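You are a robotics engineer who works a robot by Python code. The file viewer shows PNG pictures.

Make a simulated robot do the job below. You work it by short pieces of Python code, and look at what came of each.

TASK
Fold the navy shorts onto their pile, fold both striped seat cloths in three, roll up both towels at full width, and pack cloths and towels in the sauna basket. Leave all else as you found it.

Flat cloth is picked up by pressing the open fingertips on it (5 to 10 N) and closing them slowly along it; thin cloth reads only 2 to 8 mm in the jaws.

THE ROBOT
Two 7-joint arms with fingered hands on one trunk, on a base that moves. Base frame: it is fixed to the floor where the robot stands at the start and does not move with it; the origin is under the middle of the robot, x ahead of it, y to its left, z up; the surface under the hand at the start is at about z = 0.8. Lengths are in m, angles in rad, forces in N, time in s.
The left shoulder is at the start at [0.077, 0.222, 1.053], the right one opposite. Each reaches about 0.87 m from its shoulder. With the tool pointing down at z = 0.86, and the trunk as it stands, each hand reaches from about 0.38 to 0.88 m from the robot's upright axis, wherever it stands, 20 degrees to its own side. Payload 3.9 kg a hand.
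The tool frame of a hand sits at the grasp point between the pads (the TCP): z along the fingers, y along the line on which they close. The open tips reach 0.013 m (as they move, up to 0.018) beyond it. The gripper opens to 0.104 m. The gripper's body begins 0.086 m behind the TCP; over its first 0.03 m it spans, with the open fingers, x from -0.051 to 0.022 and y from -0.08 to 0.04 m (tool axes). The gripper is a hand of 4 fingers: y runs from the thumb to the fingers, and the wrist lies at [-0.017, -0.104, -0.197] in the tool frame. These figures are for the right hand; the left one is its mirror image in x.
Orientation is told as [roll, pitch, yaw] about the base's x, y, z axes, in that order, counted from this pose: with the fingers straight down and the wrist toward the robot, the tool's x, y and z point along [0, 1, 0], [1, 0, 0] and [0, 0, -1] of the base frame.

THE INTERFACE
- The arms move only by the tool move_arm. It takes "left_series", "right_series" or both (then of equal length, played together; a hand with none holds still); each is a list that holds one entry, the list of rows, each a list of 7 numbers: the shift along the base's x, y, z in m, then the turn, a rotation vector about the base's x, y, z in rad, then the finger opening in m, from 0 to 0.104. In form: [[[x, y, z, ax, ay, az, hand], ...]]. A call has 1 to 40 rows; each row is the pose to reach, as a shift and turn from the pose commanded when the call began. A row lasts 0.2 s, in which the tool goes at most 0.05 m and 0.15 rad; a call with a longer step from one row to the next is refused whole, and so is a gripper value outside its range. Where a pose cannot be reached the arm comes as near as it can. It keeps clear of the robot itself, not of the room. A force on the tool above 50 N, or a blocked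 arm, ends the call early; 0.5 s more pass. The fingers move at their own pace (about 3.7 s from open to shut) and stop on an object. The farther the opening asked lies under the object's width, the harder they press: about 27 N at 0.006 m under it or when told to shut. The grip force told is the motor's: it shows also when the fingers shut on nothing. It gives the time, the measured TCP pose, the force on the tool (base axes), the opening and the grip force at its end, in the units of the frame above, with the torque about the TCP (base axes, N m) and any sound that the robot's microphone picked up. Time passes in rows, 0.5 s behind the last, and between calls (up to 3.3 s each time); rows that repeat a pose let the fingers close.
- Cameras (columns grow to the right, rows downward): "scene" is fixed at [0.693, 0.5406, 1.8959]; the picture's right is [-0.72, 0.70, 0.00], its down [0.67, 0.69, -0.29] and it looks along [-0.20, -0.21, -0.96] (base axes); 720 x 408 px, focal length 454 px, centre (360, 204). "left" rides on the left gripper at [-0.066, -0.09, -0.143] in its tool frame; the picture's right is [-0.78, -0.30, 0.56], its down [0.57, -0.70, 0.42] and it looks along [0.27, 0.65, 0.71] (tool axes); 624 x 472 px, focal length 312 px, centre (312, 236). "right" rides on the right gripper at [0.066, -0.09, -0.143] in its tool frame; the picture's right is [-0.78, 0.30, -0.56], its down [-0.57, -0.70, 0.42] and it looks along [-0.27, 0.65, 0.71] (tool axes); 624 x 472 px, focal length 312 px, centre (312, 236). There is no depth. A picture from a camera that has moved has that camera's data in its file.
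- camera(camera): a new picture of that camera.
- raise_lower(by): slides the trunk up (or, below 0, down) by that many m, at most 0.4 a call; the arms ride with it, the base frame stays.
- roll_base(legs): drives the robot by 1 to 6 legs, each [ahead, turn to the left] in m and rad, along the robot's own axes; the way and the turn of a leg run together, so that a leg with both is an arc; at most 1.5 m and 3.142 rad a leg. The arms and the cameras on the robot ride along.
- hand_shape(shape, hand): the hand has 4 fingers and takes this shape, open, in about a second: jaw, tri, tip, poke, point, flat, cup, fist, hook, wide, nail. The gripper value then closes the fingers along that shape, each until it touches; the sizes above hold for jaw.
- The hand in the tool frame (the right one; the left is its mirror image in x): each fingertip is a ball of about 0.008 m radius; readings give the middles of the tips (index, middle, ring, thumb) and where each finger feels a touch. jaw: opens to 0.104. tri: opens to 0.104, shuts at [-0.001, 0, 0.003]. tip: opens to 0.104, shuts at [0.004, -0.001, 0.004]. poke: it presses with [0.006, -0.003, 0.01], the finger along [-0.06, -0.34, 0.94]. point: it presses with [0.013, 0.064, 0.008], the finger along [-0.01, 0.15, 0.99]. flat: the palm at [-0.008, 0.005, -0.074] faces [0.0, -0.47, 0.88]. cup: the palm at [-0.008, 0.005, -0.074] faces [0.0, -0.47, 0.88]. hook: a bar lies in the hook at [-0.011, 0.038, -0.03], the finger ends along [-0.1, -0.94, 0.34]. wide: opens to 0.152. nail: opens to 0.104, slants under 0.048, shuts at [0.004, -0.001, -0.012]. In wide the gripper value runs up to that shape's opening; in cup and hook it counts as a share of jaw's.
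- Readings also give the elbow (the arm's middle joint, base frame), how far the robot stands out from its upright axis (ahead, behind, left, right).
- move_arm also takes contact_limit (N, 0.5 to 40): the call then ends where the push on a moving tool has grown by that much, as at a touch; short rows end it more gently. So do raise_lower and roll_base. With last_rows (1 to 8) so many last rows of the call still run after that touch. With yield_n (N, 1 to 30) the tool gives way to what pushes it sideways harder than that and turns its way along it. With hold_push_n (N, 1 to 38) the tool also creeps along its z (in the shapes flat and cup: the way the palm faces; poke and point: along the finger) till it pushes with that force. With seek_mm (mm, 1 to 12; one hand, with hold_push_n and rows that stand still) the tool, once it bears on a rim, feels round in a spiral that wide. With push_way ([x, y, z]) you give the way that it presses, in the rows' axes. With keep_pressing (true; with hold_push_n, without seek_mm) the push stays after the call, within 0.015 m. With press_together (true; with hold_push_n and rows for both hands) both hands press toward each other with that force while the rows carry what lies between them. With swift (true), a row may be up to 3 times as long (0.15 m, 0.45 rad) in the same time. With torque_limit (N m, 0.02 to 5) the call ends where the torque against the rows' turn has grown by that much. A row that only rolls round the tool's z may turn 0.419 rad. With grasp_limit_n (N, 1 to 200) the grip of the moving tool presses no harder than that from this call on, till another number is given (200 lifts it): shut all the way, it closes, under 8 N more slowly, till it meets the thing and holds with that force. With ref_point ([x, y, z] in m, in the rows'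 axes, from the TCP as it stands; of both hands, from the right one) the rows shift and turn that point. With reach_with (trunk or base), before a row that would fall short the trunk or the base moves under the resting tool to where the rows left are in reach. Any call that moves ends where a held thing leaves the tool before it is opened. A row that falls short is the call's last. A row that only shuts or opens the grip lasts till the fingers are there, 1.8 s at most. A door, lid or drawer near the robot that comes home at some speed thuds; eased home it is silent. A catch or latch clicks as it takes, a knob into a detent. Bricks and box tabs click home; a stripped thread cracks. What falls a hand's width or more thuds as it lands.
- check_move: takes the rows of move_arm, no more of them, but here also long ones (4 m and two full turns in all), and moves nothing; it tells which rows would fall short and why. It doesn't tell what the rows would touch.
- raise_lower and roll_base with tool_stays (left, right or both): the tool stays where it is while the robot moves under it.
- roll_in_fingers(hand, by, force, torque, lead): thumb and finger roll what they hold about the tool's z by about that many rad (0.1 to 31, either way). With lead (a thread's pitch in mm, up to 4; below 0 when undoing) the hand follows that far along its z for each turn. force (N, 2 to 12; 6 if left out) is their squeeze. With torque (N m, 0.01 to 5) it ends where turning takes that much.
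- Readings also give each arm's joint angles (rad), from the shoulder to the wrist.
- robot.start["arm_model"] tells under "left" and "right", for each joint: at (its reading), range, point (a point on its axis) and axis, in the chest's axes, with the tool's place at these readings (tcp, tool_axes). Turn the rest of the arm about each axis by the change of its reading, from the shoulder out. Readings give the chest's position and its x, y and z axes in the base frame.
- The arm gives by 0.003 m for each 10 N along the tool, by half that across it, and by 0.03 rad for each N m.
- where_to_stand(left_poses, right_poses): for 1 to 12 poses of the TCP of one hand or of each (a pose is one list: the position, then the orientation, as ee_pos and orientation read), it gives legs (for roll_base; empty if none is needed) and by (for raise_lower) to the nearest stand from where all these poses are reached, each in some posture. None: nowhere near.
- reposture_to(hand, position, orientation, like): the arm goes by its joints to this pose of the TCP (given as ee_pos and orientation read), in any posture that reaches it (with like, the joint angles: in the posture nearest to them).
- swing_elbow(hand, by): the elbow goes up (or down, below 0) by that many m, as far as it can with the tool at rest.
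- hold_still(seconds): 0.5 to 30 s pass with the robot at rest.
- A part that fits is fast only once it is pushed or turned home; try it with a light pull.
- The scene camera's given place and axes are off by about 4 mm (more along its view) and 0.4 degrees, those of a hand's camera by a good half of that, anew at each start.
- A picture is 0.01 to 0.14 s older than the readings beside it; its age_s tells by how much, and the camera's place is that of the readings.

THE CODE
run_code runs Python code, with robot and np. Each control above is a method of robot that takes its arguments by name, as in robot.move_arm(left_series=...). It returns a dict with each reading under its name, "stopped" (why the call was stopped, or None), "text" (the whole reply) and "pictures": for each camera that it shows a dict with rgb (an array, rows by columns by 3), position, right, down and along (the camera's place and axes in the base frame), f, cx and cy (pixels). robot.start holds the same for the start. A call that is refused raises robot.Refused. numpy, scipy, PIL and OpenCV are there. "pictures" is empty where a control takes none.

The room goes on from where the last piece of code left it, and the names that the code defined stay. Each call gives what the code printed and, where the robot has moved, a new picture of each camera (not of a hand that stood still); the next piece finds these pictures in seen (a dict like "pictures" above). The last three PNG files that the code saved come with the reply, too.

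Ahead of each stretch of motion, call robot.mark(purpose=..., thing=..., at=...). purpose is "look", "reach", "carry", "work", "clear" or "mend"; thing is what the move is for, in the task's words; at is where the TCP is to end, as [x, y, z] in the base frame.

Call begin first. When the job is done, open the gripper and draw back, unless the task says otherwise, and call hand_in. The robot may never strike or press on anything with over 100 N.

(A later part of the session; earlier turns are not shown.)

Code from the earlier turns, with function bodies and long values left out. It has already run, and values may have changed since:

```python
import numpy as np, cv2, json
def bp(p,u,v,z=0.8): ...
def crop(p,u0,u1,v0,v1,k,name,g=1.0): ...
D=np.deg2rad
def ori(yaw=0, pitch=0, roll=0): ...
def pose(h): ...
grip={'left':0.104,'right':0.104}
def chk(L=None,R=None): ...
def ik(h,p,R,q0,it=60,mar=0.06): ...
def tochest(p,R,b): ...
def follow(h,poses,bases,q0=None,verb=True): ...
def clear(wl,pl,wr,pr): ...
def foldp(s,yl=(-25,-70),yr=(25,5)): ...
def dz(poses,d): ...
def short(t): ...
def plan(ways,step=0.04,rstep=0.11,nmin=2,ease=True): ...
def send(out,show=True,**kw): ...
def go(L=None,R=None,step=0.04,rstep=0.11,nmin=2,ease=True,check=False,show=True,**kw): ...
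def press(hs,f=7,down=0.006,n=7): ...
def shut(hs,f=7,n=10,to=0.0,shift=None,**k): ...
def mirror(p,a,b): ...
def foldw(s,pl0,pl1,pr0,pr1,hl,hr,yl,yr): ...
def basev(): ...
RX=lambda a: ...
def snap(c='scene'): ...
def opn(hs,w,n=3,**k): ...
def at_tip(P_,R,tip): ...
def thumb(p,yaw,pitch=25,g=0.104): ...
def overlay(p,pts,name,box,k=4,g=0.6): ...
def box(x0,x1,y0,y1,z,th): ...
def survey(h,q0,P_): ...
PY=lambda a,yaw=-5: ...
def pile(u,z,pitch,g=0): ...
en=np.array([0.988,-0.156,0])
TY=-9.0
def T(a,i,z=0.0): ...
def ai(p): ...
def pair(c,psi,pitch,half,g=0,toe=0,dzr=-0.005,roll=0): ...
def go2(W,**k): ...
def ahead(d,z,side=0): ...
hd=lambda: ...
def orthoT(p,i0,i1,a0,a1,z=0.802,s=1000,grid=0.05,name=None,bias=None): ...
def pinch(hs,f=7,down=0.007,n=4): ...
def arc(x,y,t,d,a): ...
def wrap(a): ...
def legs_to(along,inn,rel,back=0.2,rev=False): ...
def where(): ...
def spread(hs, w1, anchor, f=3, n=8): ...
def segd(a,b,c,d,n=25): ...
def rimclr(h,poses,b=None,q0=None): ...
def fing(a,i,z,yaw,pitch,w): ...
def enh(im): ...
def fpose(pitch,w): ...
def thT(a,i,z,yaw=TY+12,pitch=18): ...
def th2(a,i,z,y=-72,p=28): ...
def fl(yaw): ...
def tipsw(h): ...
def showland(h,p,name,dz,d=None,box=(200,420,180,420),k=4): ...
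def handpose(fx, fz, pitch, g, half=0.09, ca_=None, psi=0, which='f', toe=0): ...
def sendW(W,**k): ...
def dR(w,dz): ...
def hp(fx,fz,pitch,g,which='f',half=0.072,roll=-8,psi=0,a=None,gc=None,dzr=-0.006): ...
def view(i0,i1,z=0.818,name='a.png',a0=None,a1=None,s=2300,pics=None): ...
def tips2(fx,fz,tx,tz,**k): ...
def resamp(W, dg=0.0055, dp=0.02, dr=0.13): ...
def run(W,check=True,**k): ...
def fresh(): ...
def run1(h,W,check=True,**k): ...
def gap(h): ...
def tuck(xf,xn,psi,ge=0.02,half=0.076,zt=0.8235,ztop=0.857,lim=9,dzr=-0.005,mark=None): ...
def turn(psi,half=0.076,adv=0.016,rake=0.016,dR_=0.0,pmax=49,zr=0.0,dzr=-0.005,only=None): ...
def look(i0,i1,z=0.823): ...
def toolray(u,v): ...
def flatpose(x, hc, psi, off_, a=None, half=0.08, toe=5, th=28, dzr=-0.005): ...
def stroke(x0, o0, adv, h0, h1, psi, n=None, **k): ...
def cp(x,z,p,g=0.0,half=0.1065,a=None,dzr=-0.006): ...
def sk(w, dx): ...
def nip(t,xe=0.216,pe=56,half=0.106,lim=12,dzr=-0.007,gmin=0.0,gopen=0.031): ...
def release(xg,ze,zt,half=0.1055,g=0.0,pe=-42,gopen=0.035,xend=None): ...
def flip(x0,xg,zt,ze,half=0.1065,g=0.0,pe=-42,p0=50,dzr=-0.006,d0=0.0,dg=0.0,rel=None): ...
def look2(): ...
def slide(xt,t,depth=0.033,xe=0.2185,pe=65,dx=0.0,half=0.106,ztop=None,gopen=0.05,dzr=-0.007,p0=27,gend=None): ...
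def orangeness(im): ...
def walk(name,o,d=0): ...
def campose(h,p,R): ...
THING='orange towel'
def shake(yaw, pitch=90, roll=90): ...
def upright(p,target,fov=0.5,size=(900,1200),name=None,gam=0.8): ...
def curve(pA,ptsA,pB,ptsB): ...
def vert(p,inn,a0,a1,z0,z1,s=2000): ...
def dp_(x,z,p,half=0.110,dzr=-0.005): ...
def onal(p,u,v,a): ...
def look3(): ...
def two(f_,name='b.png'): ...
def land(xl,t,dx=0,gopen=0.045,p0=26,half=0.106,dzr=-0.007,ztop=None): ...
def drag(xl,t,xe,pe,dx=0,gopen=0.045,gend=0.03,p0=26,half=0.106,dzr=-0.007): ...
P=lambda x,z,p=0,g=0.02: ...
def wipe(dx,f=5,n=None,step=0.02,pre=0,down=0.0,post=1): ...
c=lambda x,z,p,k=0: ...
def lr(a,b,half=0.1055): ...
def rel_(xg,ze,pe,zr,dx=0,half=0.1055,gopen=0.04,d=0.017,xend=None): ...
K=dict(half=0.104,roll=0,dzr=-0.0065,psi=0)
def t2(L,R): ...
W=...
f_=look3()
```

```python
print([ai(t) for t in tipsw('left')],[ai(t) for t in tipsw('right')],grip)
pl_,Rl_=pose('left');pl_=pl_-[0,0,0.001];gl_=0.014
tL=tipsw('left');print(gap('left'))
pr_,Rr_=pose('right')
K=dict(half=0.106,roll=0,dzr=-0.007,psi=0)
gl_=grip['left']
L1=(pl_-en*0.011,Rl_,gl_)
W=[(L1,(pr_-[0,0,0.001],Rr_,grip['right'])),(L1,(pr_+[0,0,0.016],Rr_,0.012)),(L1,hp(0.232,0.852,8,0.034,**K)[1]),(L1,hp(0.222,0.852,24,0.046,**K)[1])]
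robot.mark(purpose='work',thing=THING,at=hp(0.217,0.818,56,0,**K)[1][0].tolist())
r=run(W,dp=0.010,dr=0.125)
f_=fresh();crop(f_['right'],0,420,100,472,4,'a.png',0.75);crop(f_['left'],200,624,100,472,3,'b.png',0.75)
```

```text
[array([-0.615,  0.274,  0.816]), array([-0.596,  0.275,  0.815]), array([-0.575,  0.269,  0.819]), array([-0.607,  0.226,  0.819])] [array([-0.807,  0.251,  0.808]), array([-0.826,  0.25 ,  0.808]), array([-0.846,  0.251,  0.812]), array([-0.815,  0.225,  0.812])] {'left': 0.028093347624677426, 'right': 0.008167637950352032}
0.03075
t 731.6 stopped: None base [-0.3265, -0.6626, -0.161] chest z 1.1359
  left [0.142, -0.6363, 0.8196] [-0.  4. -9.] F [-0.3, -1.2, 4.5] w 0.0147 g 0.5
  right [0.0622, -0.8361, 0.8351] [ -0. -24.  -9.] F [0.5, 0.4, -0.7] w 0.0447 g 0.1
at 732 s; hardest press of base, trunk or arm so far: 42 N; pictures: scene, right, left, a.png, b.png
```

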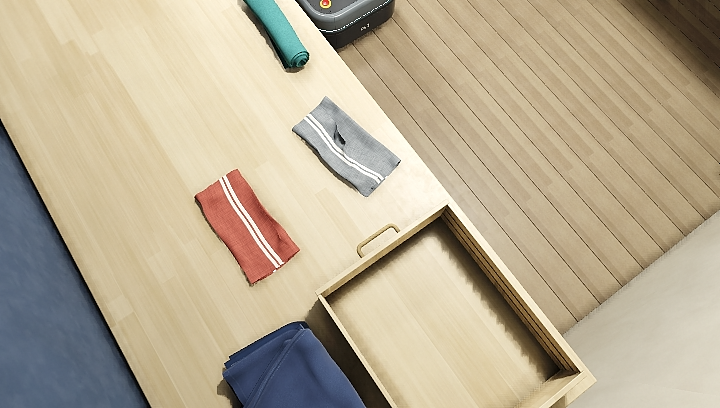

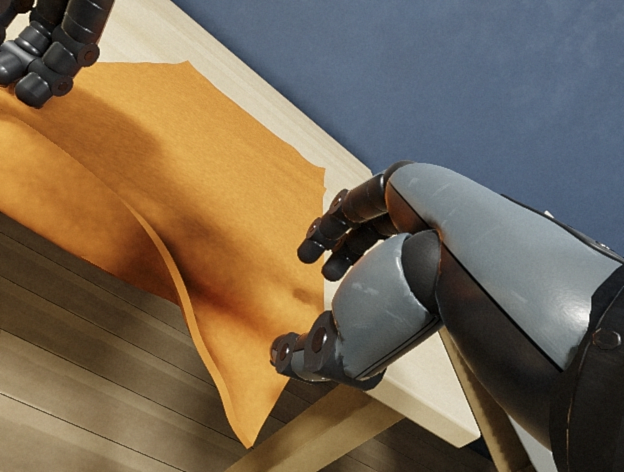

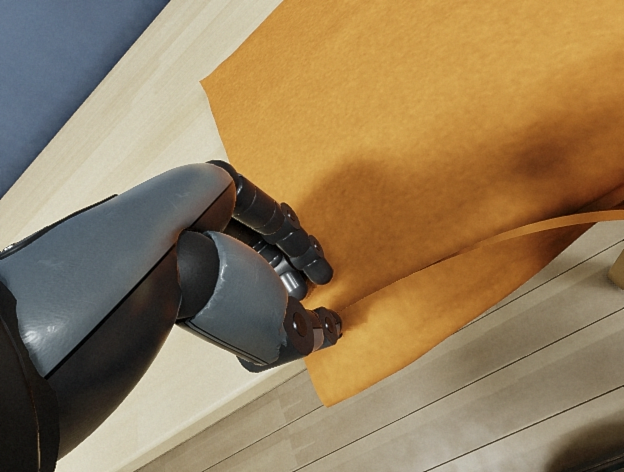

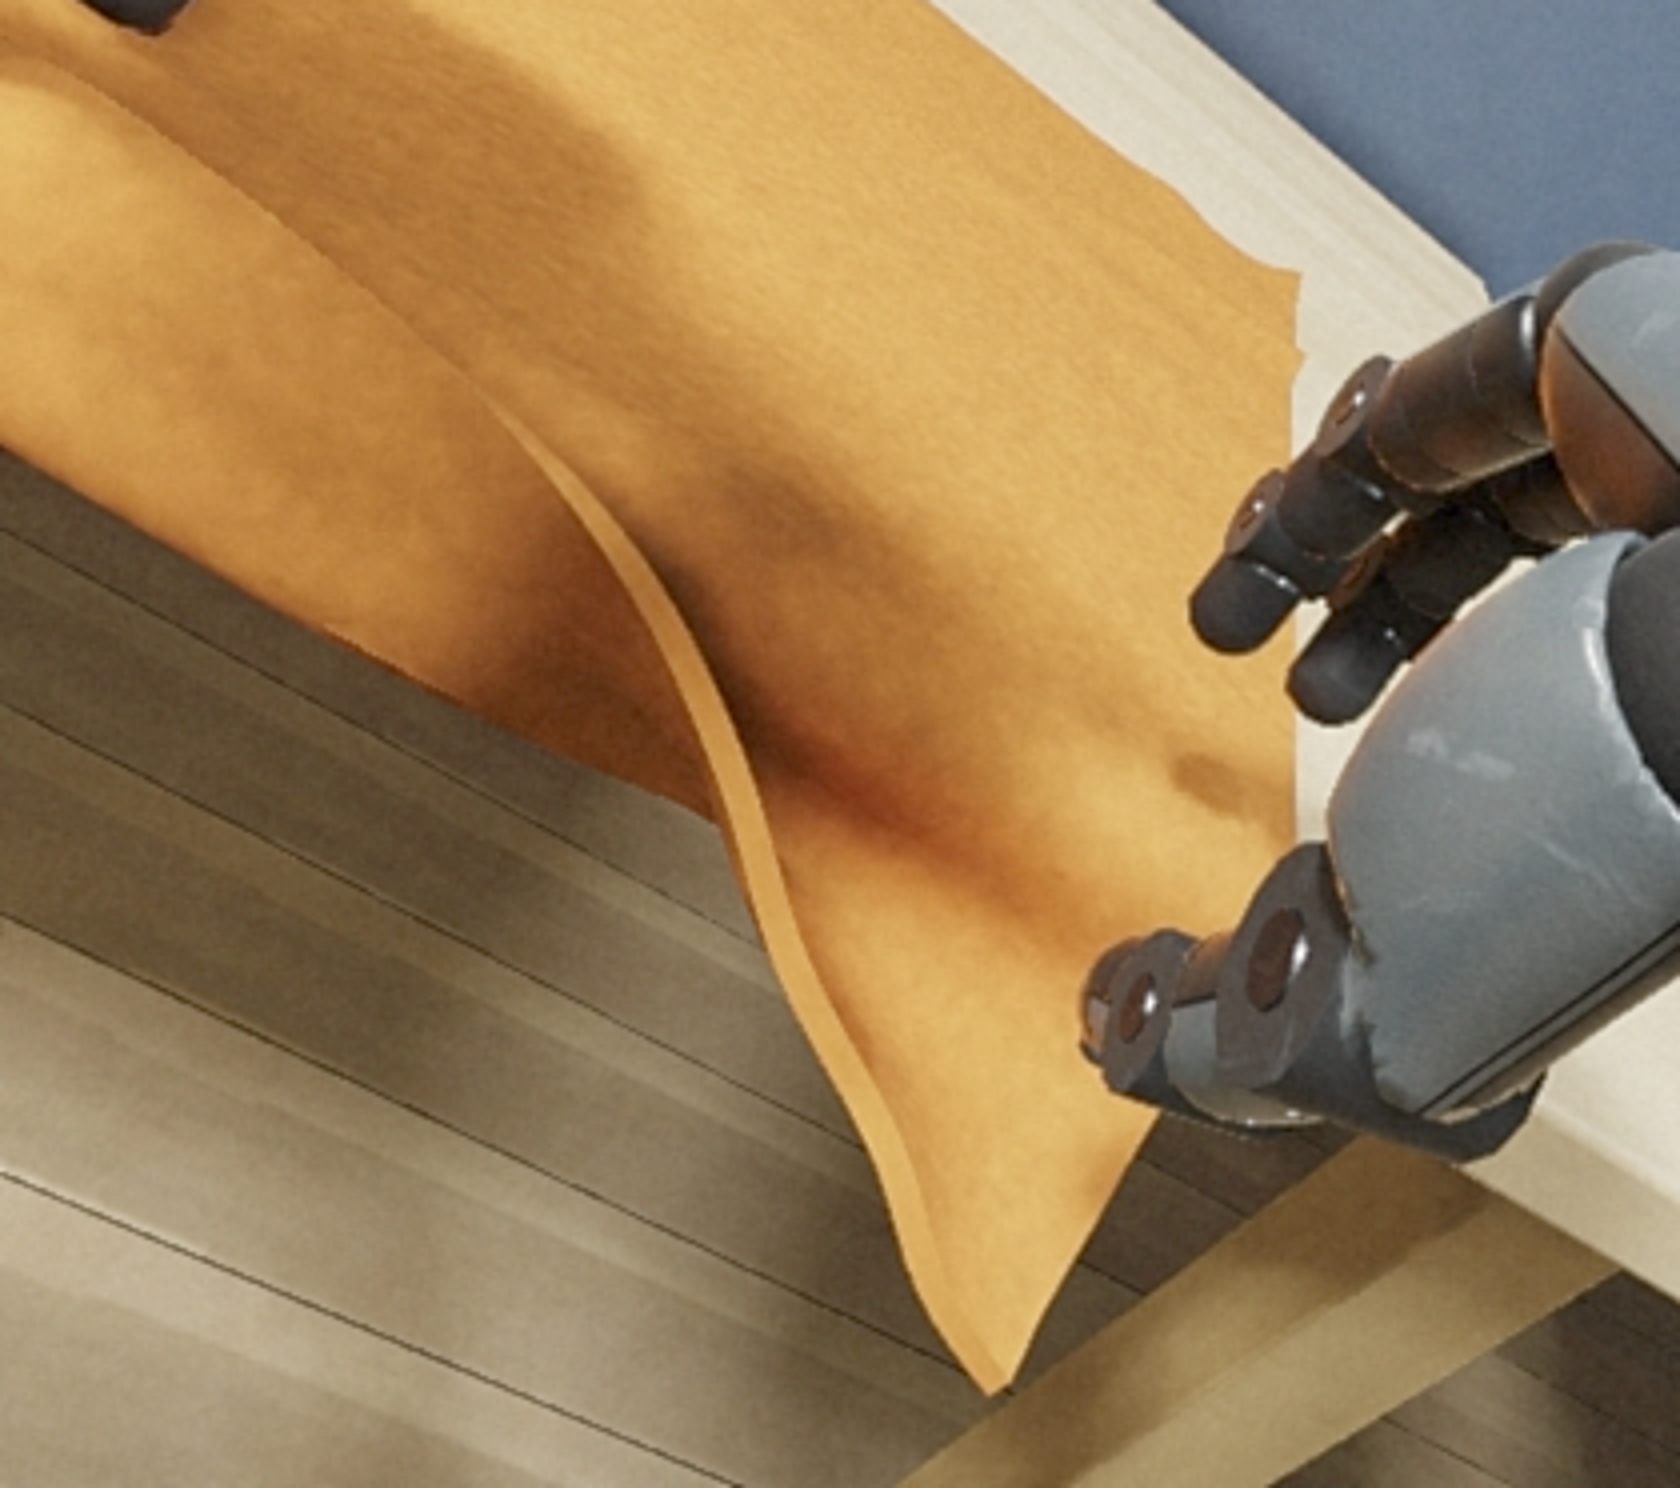

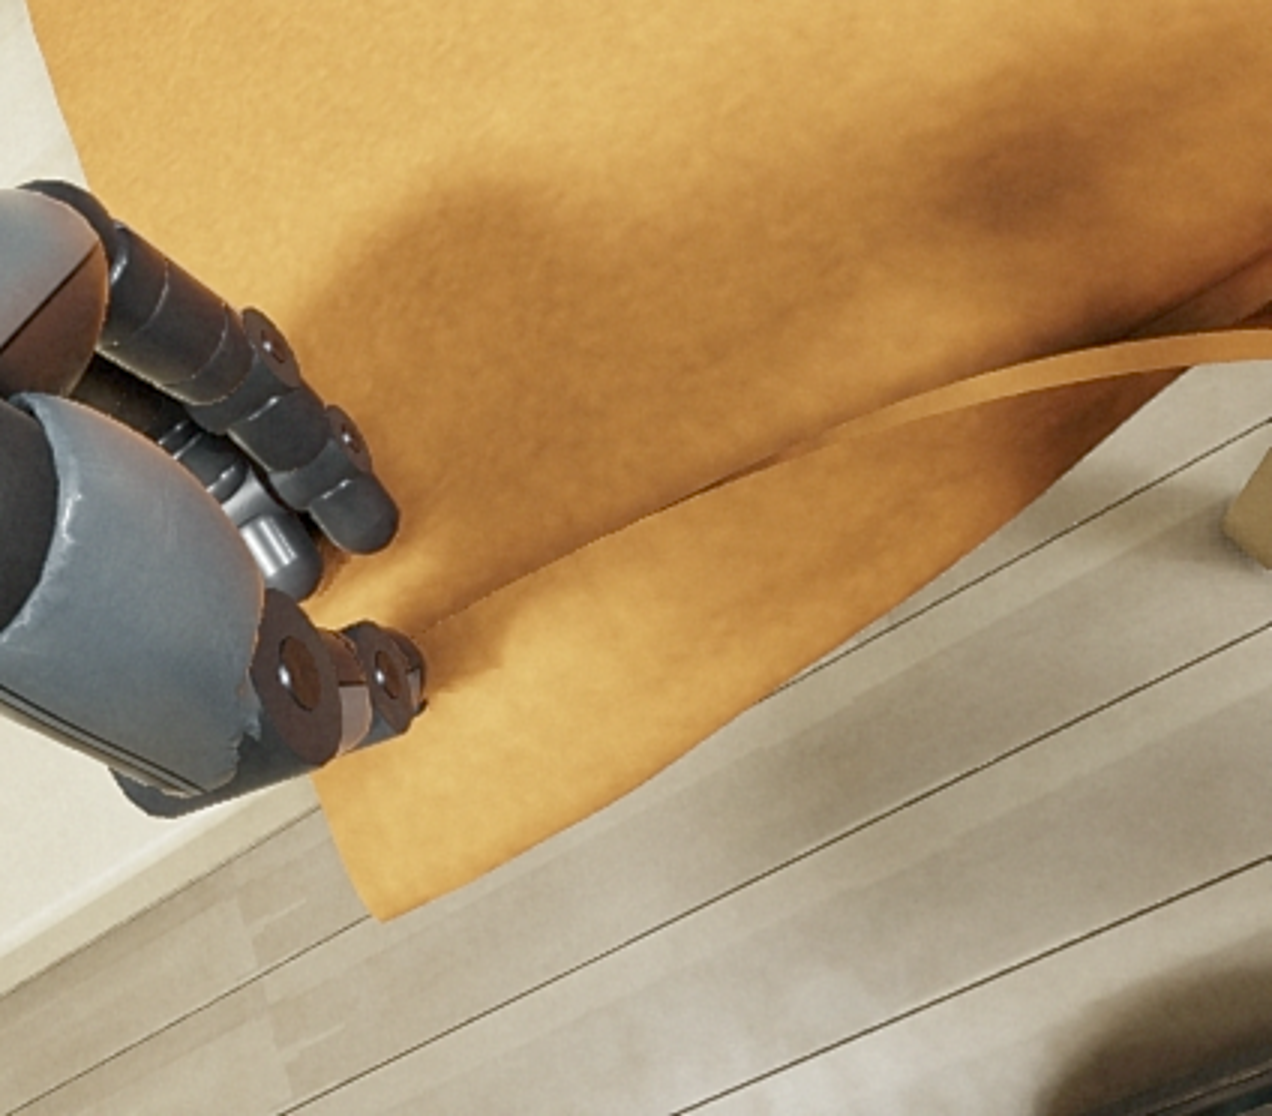

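```python
l,rr=f_['left'],f_['right']
A=[(200+u/3,100+v/3) for u,v in((520,587),(650,515),(770,458),(900,405),(1000,372),(1100,345),(1180,332),(1265,328))]
Bq=[(u/4,100+v/4) for u,v in((20,55),(100,95),(200,165),(300,240),(400,322),(490,400),(560,460),(630,540),(700,660),(745,760),(780,860),(820,990),(880,1120),(940,1280),(1000,1388))]
for c_ in curve(l,A,rr,Bq):print(c_)
for a in(-0.84,-0.85):print([ai(onal(rr,u/4,100+v/4,a)).tolist() for u,v in((1296,840),(1160,1110),(1080,1255),(1000,1392))])
print(ai(l['position']),ai(rr['position']),[ai(t) for t in tipsw('left')])
print('apex',[ai(bp(l,200+u/3,100+v/3,0.812)).tolist() for u,v in((385,920),(600,805),(760,705),(950,565),(1180,372))])
```

```text
([-0.632, 0.231, 0.798], np.float64(0.1))
([-0.661, 0.23, 0.797], np.float64(0.2))
([-0.684, 0.228, 0.796], np.float64(0.0))
([-0.706, 0.224, 0.794], np.float64(0.1))
([-0.722, 0.221, 0.792], np.float64(0.2))
([-0.738, 0.218, 0.785], np.float64(0.2))
([-0.749, 0.215, 0.78], np.float64(0.1))
([-0.759, 0.21, 0.776], np.float64(0.0))
[[-0.84, 0.213, 0.818], [-0.84, 0.179, 0.787], [-0.84, 0.164, 0.77], [-0.84, 0.151, 0.754]]
[[-0.85, 0.231, 0.806], [-0.85, 0.193, 0.771], [-0.85, 0.177, 0.752], [-0.85, 0.162, 0.734]]
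[-0.672  0.158  0.97 ] [-0.75   0.052  0.927] [array([-0.615,  0.255,  0.814]), array([-0.596,  0.255,  0.814]), array([-0.576,  0.25 ,  0.819]), array([-0.607,  0.224,  0.818])]
apex [[-0.587, 0.188, 0.812], [-0.63, 0.188, 0.812], [-0.659, 0.189, 0.812], [-0.693, 0.193, 0.812], [-0.732, 0.201, 0.812]]
at 732 s; hardest press of base, trunk or arm so far: 42 N; pictures: none, as the robot has not moved
```

```python
def rp_(x,z,p,g,a=-0.815): return (T(a,x,z),ori(TY,p),g)
WR=[rp_(0.165,0.835,36,0.052),rp_(0.140,0.80,54,0.056),rp_(0.140,0.768,68,0.056),rp_(0.182,0.770,70,0.054),rp_(0.174,0.780,68,0.026),rp_(0.165,0.786,65,0.003)]
o=follow('right',WR,basev())
print(short(chk(None,WR)))
rr=f_['right']
for w in WR:
    p_,R_,g_=w;th_=p_+R_@np.array([0,-g_/2-0.009,0.002]);fi_=p_+R_@np.array([0,g_/2+0.008,0.004]);print(ai(th_),ai(fi_))
```

```text
r [ 0.036 -0.831  0.835] err 0.000 [ 0.11  1.04 -1.32  2.38 -0.98 -1.36  1.71] elb [-0.3  -1.13  0.97] wr [-0.16 -0.82  0.93]
r [ 0.011 -0.827  0.8  ] err 0.000 [ 0.04  0.96 -1.41  2.08 -1.47 -1.43  2.02] elb [-0.31 -1.11  0.95] wr [-0.21 -0.81  0.83]
r [ 0.011 -0.827  0.768] err 0.000 [ 0.06  0.83 -1.42  1.76 -1.7  -1.55  2.22] elb [-0.3  -1.09  0.92] wr [-0.21 -0.81  0.74]
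r [ 0.053 -0.834  0.77 ] err 0.000 [ 0.12  0.8  -1.37  1.7  -1.67 -1.51  2.26] elb [-0.28 -1.08  0.92] wr [-0.17 -0.82  0.74]
r [ 0.045 -0.832  0.78 ] err 0.000 [ 0.11  0.84 -1.38  1.77 -1.65 -1.5   2.21] elb [-0.29 -1.09  0.92] wr [-0.18 -0.81  0.76]
r [ 0.036 -0.831  0.786] err 0.000 [ 0.09  0.87 -1.38  1.85 -1.61 -1.48  2.17] elb [-0.3  -1.1   0.93] wr [-0.19 -0.81  0.77]
every row is in reach
[-0.815  0.138  0.813] [-0.815  0.195  0.852]
[-0.815  0.12   0.769] [-0.815  0.164  0.827]
[-0.815  0.128  0.733] [-0.815  0.157  0.8  ]
[-0.815  0.172  0.735] [-0.815  0.198  0.802]
[-0.815  0.168  0.759] [-0.815  0.186  0.798]
[-0.815  0.162  0.776] [-0.815  0.173  0.793]
at 732 s; hardest press of base, trunk or arm so far: 42 N; pictures: scene
```

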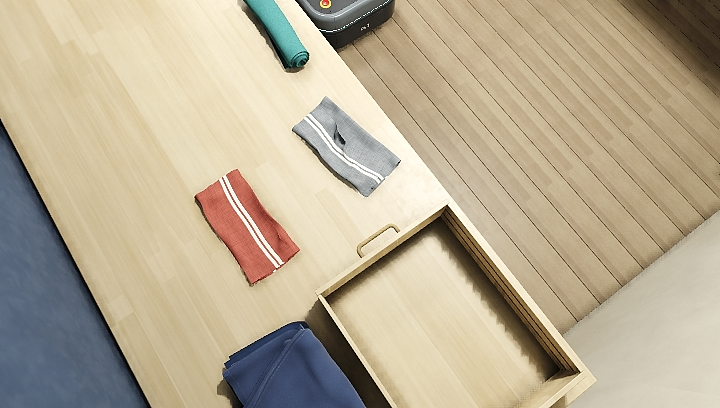

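```python
r0=f_['right']
robot.mark(purpose='mend',thing=THING,at=WR[-1][0].tolist())
r=go(R=WR[:3],step=0.02,rstep=0.125)
f_=fresh();crop(f_['right'],0,420,100,472,4,'a.png',0.7)
```

```text
t 733.8 stopped: None base [-0.3265, -0.6626, -0.161] chest z 1.1364
  left [0.142, -0.6363, 0.8196] [-0.  4. -9.] F [0.1, -0.7, 4.1] w 0.0128 g 0.9
  right [0.011, -0.8276, 0.7686] [  0. -68.  -9.] F [0.9, 0.1, -0.3] w 0.055 g 0.1
at 734 s; hardest press of base, trunk or arm so far: 42 N; pictures: scene, right, a.png
```

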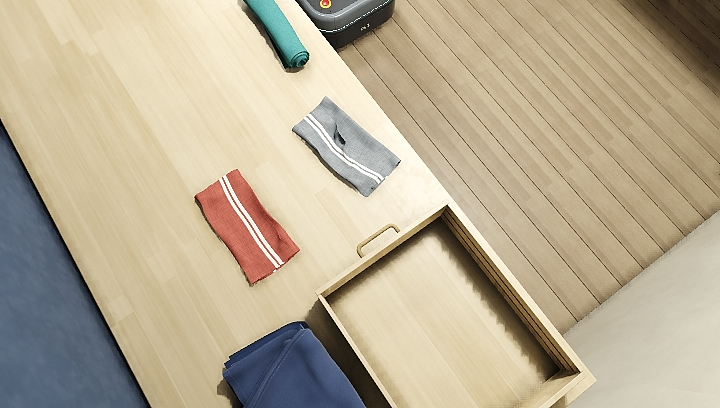

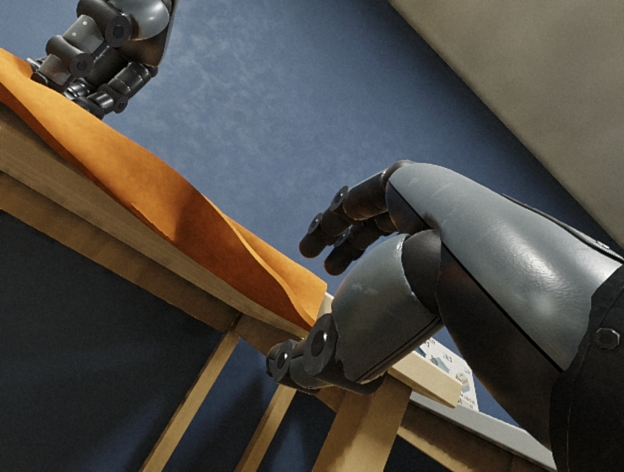

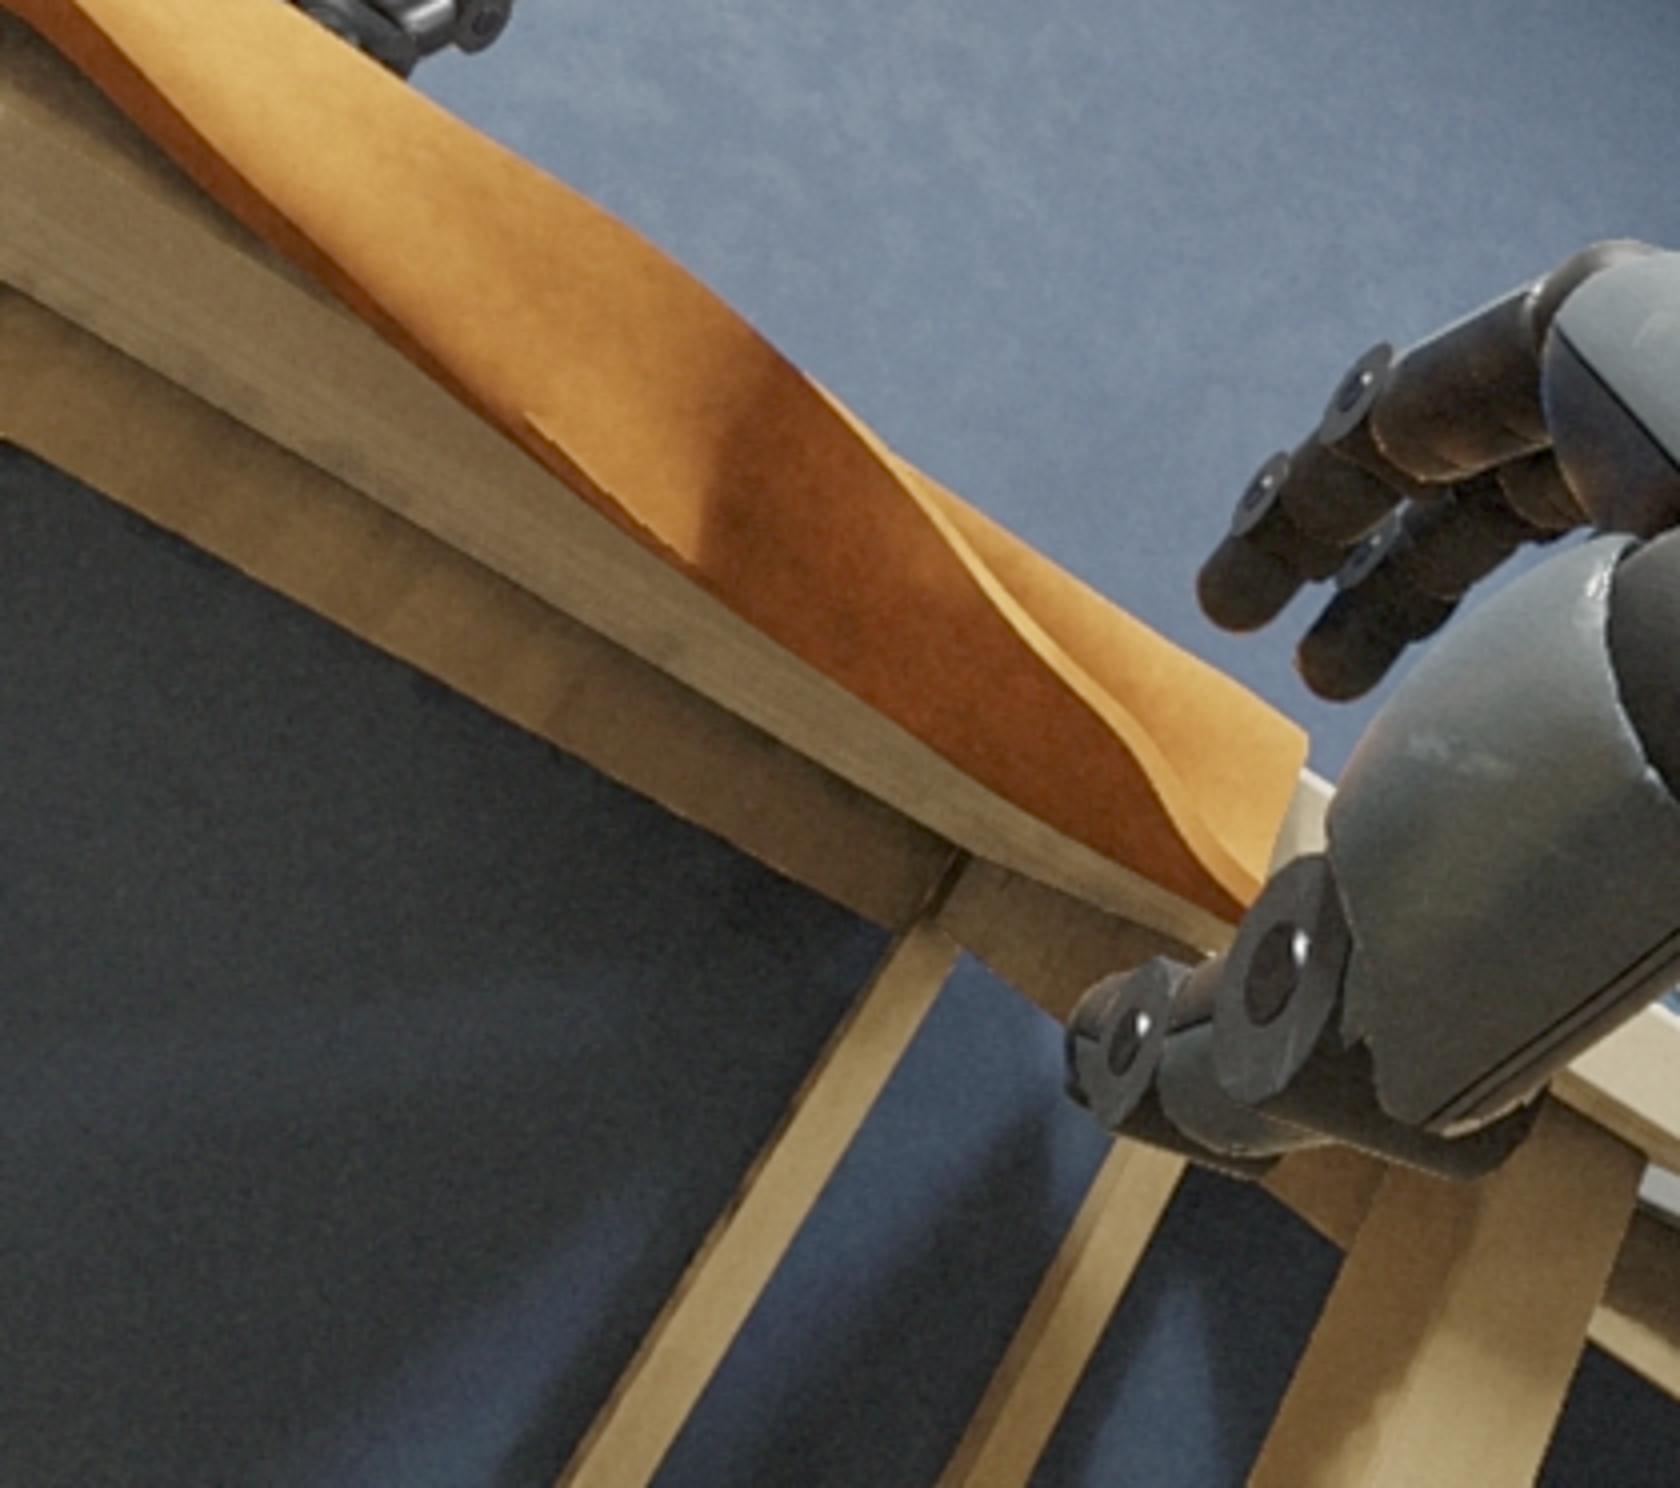

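```python
r1=f_['right']
A=[(u/4,100+v/4) for u,v in((690,275),(810,378),(920,490),(1020,620),(1120,730),(1180,830),(1245,895))]
Bq=[(u/4,100+v/4) for u,v in((400,322),(480,395),(545,470),(610,550),(680,670),(720,770),(750,870),(795,990),(860,1130),(915,1285),(985,1392))]
for c_ in curve(r1,A,r0,Bq):print(c_)
```

```text
([-0.703, 0.212, 0.804], np.float64(0.3))
([-0.731, 0.204, 0.798], np.float64(0.3))
([-0.757, 0.19, 0.789], np.float64(0.2))
([-0.782, 0.175, 0.777], np.float64(0.1))
([-0.803, 0.164, 0.769], np.float64(0.2))
([-0.818, 0.158, 0.76], np.float64(0.3))
([-0.83, 0.152, 0.757], np.float64(0.4))
at 734 s; hardest press of base, trunk or arm so far: 42 N; pictures: none, as the robot has not moved
```

```python
W=[rp_(0.182,0.770,70,0.054),rp_(0.176,0.780,68,0.026),rp_(0.169,0.786,65,0.003)]+[rp_(0.169,0.786,65,0.0)]*10
r=run1('right',[(w,w) for w in W],dp=0.014,dr=0.13,grasp_limit_n=20);print(gap('right'))
f_=fresh();crop(f_['right'],0,420,100,472,3,'a.png',0.7)
```

```text
t 737.5 stopped: None base [-0.3265, -0.6626, -0.161] chest z 1.1365
  left [0.1419, -0.6363, 0.8195] [-0.  4. -9.] F [-0.4, -0.7, 4.1] w 0.0132 g 0.5
  right [0.0402, -0.8319, 0.7859] [ -1. -65.  -8.] F [0.8, 0.6, -0.5] w 0.0 g 19.9
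-0.002150000000000001
at 738 s; hardest press of base, trunk or arm so far: 42 N; pictures: scene, right, a.png
```

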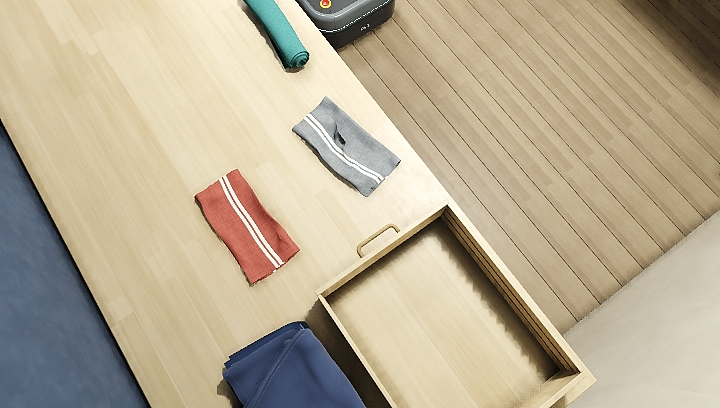

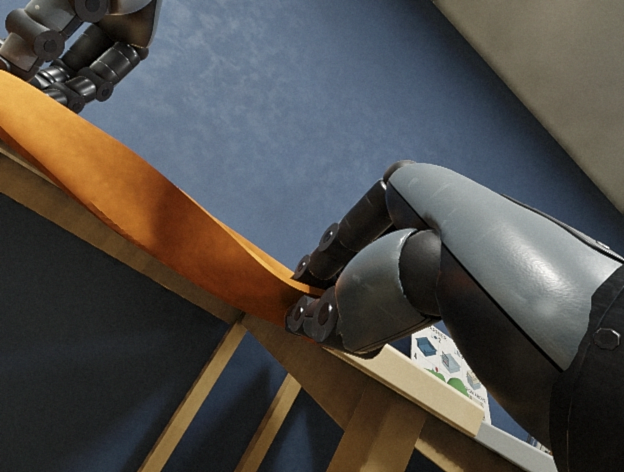

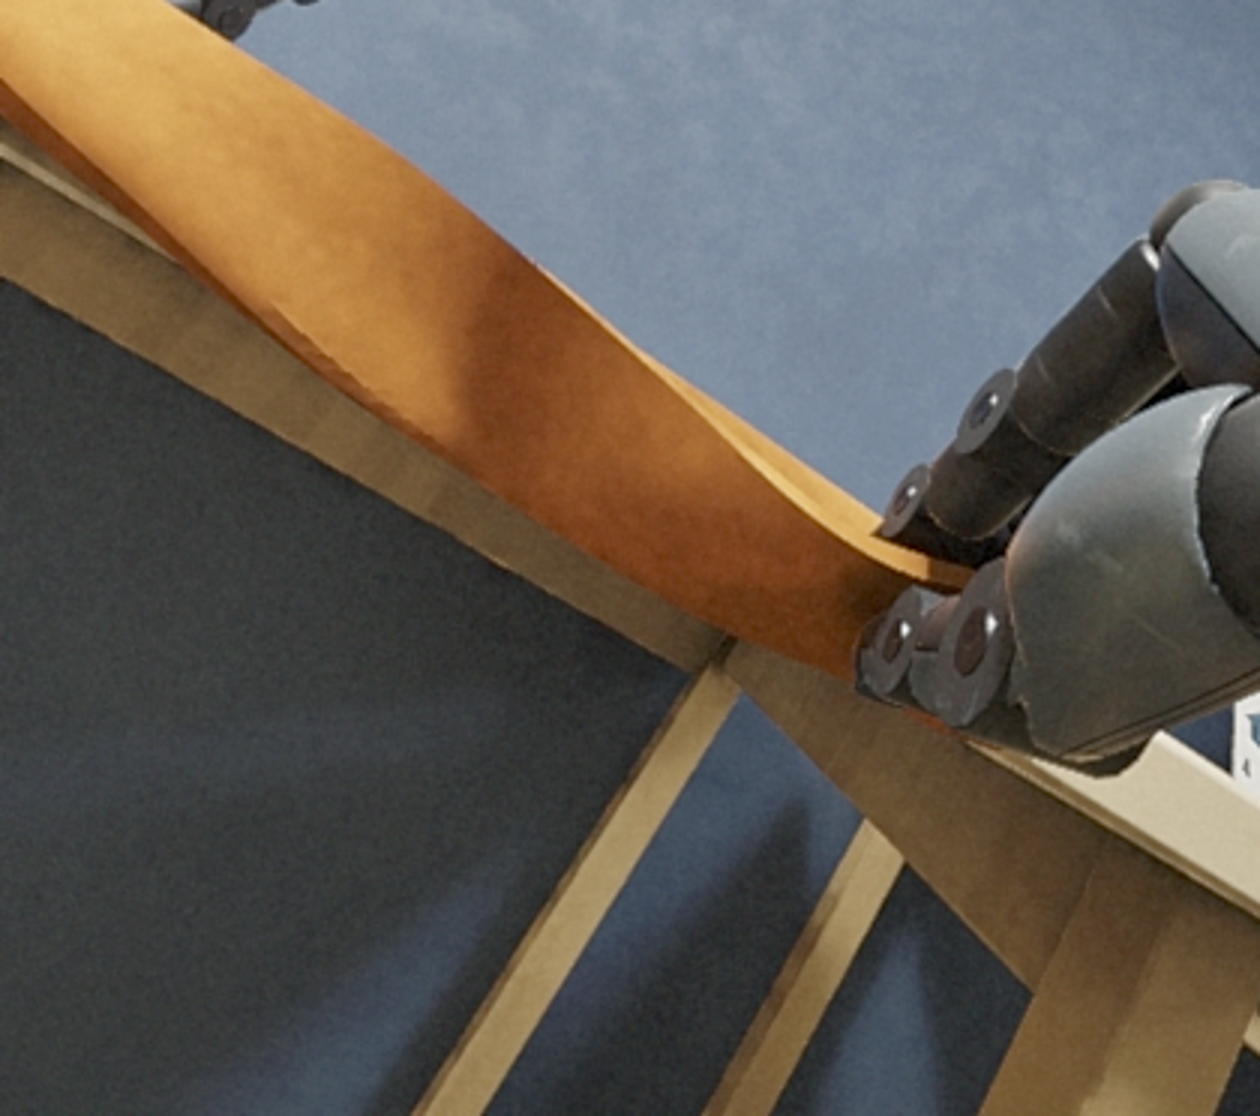

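```python
CA=-0.7105
Lh=(*pose('left'),0.014)
K=dict(half=0.104,roll=0,dzr=-0.0065,psi=0)
c=lambda x,z,p:cp(x,z,p,half=0.1045)[1]
L1=tips2(0.256,0.8143,0.236,0.8172,**K)[0];L2=hp(0.246,0.818,6,0.006,which='t',**K)[0];L3=hp(0.256,0.8185,16,0.008,which='t',**K)[0]
grip['left']=0.014
W=[(Lh,c(0.168,0.812,55)),(Lh,c(0.178,0.836,35)),(L1,c(0.198,0.850,8)),(L2,c(0.222,0.845,-20)),(L3,c(0.246,0.828,-42))]
robot.mark(purpose='work',thing=THING,at=W[-1][1][0].tolist())
r=run(W,dp=0.012,dr=0.125)
f_=fresh();view(0.18,0.36,z=0.816,pics={'left':f_['left'],'right':f_['right']},name='b.png',s=2800)
print([ai(t) for t in tipsw('left')])
```

```text
t 741.8 stopped: None base [-0.3265, -0.6626, -0.161] chest z 1.1373
  left [0.1687, -0.6407, 0.8245] [  0. -16.  -9.] F [-1.8, -0.1, 3.5] w 0.0065 g 0.0
  right [0.116, -0.8437, 0.8218] [-0. 42. -9.] F [1.0, 0.7, -0.4] w 0.0 g 20.2
[array([-0.615,  0.279,  0.824]), array([-0.597,  0.278,  0.824]), array([-0.577,  0.278,  0.828]), array([-0.607,  0.256,  0.818])]
at 742 s; hardest press of base, trunk or arm so far: 42 N; pictures: scene, right, left, b.png
```

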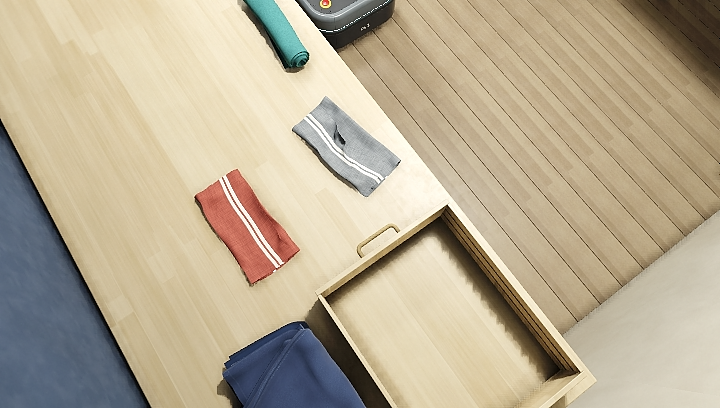

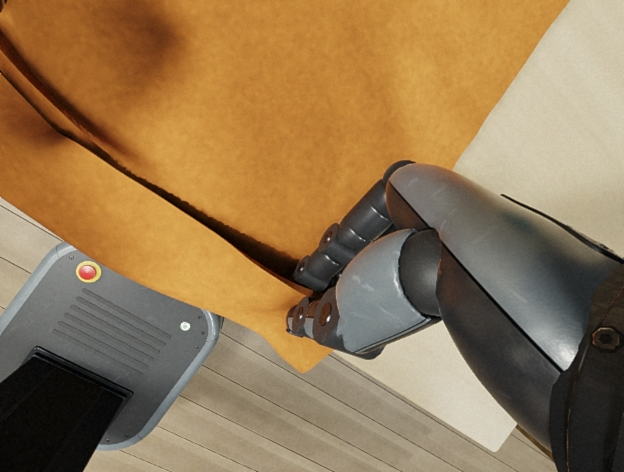

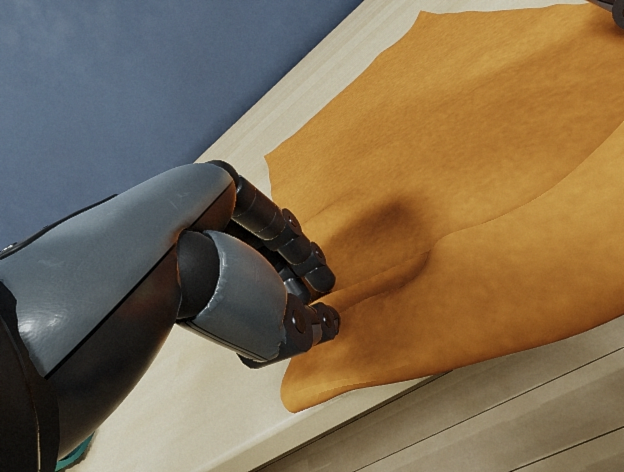

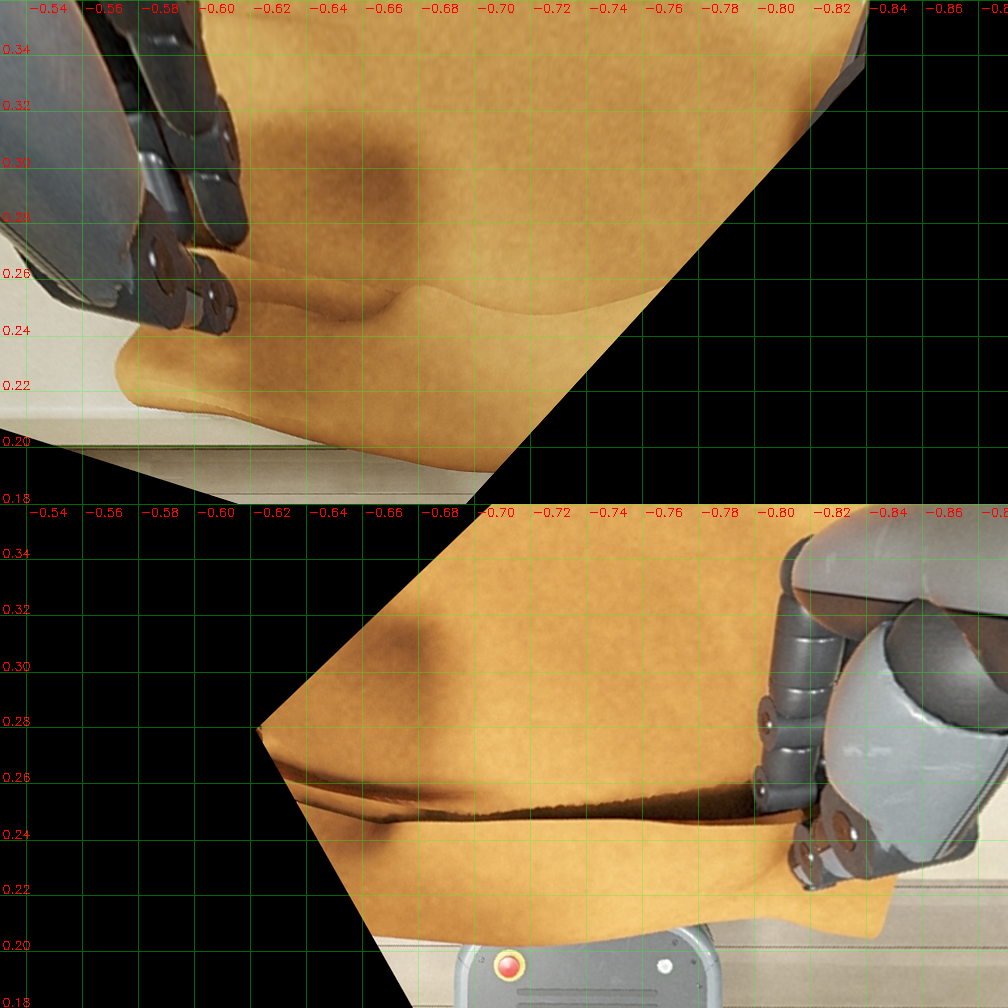

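```python
Lh=(*pose('left'),grip['left'])
K=dict(half=0.105,roll=0,dzr=-0.0065,psi=0)
Wr=[cp(0.254,0.827,-43,half=0.105)]+rel_(0.254,0.827,-43,0.856,half=0.105,gopen=0.042,xend=0.248)+[hp(0.245,0.836,20,0.046,**K),hp(0.244,0.8165,26,0.046,**K)]
robot.mark(purpose='work',thing=THING,at=Wr[-1][1][0].tolist())
r=run1('right',Wr,dp=0.012,dr=0.125)
f_=fresh();view(0.18,0.36,z=0.816,pics={'left':f_['left'],'right':f_['right']},name='b.png',s=2800)
```

```text
t 745.7 stopped: None base [-0.3265, -0.6626, -0.161] chest z 1.1368
  left [0.1689, -0.6405, 0.8245] [  0. -16.  -9.] F [-0.2, -1.2, 3.0] w 0.0071 g 0.1
  right [0.0848, -0.8387, 0.8003] [  0. -26.  -9.] F [0.6, 0.3, 1.4] w 0.0456 g 0.1
at 746 s; hardest press of base, trunk or arm so far: 42 N; pictures: scene, right, b.png
```

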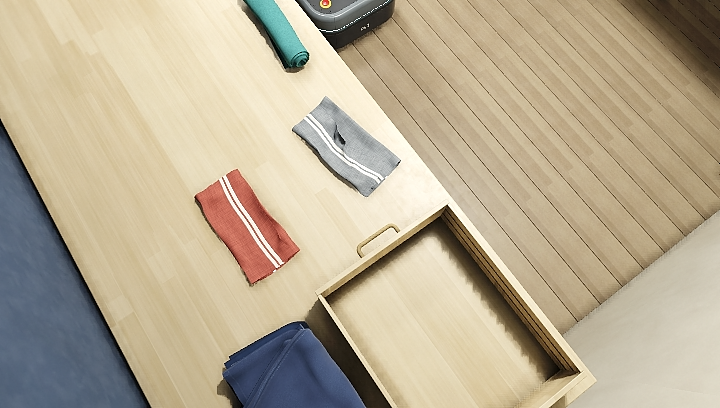

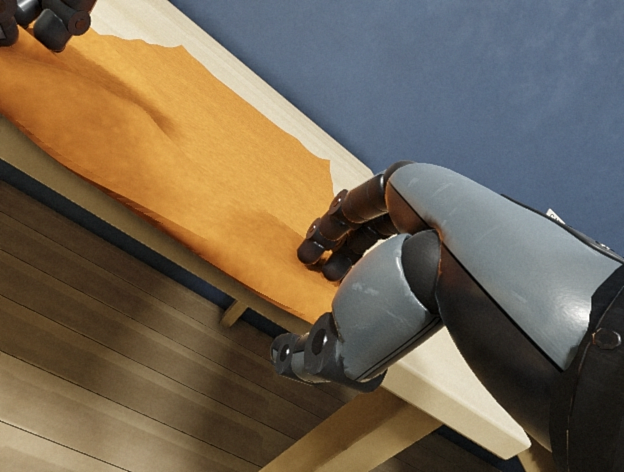

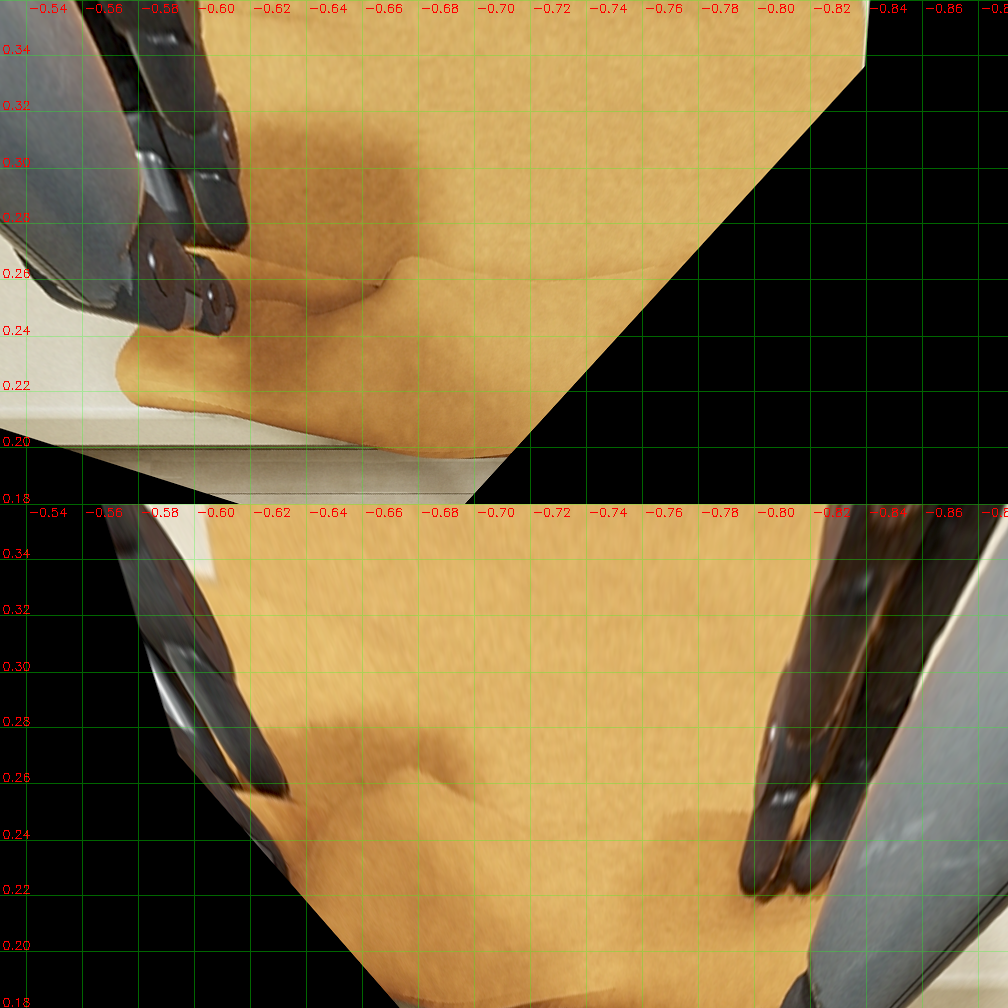

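```python
K=dict(half=0.105,roll=0,dzr=-0.0065,psi=0)
p_,R_=pose('left')
Wl=[((p_+[0,0,0.018],R_,0.012),)*2,hp(0.262,0.854,14,0.034,**K),hp(0.248,0.846,20,0.046,**K)]
robot.mark(purpose='work',thing=THING,at=hp(0.245,0.8165,26,0.046,**K)[0][0].tolist())
r=run1('left',Wl,dp=0.012,dr=0.125)
f_=fresh();view(0.18,0.36,z=0.816,pics={'left':f_['left'],'right':f_['right']},name='b.png',s=2800);crop(f_['left'],240,624,100,420,4,'a.png',0.8)
```

```text
t 747.7 stopped: None base [-0.3265, -0.6626, -0.161] chest z 1.1362
  left [0.1205, -0.6319, 0.8382] [ -0. -20.  -9.] F [-0.5, -0.7, -0.5] w 0.0426 g 0.1
  right [0.0849, -0.8387, 0.7998] [  0. -26.  -9.] F [-0.2, 0.4, 2.4] w 0.0462 g 0.1
at 748 s; hardest press of base, trunk or arm so far: 42 N; pictures: scene, left, b.png, a.png
```

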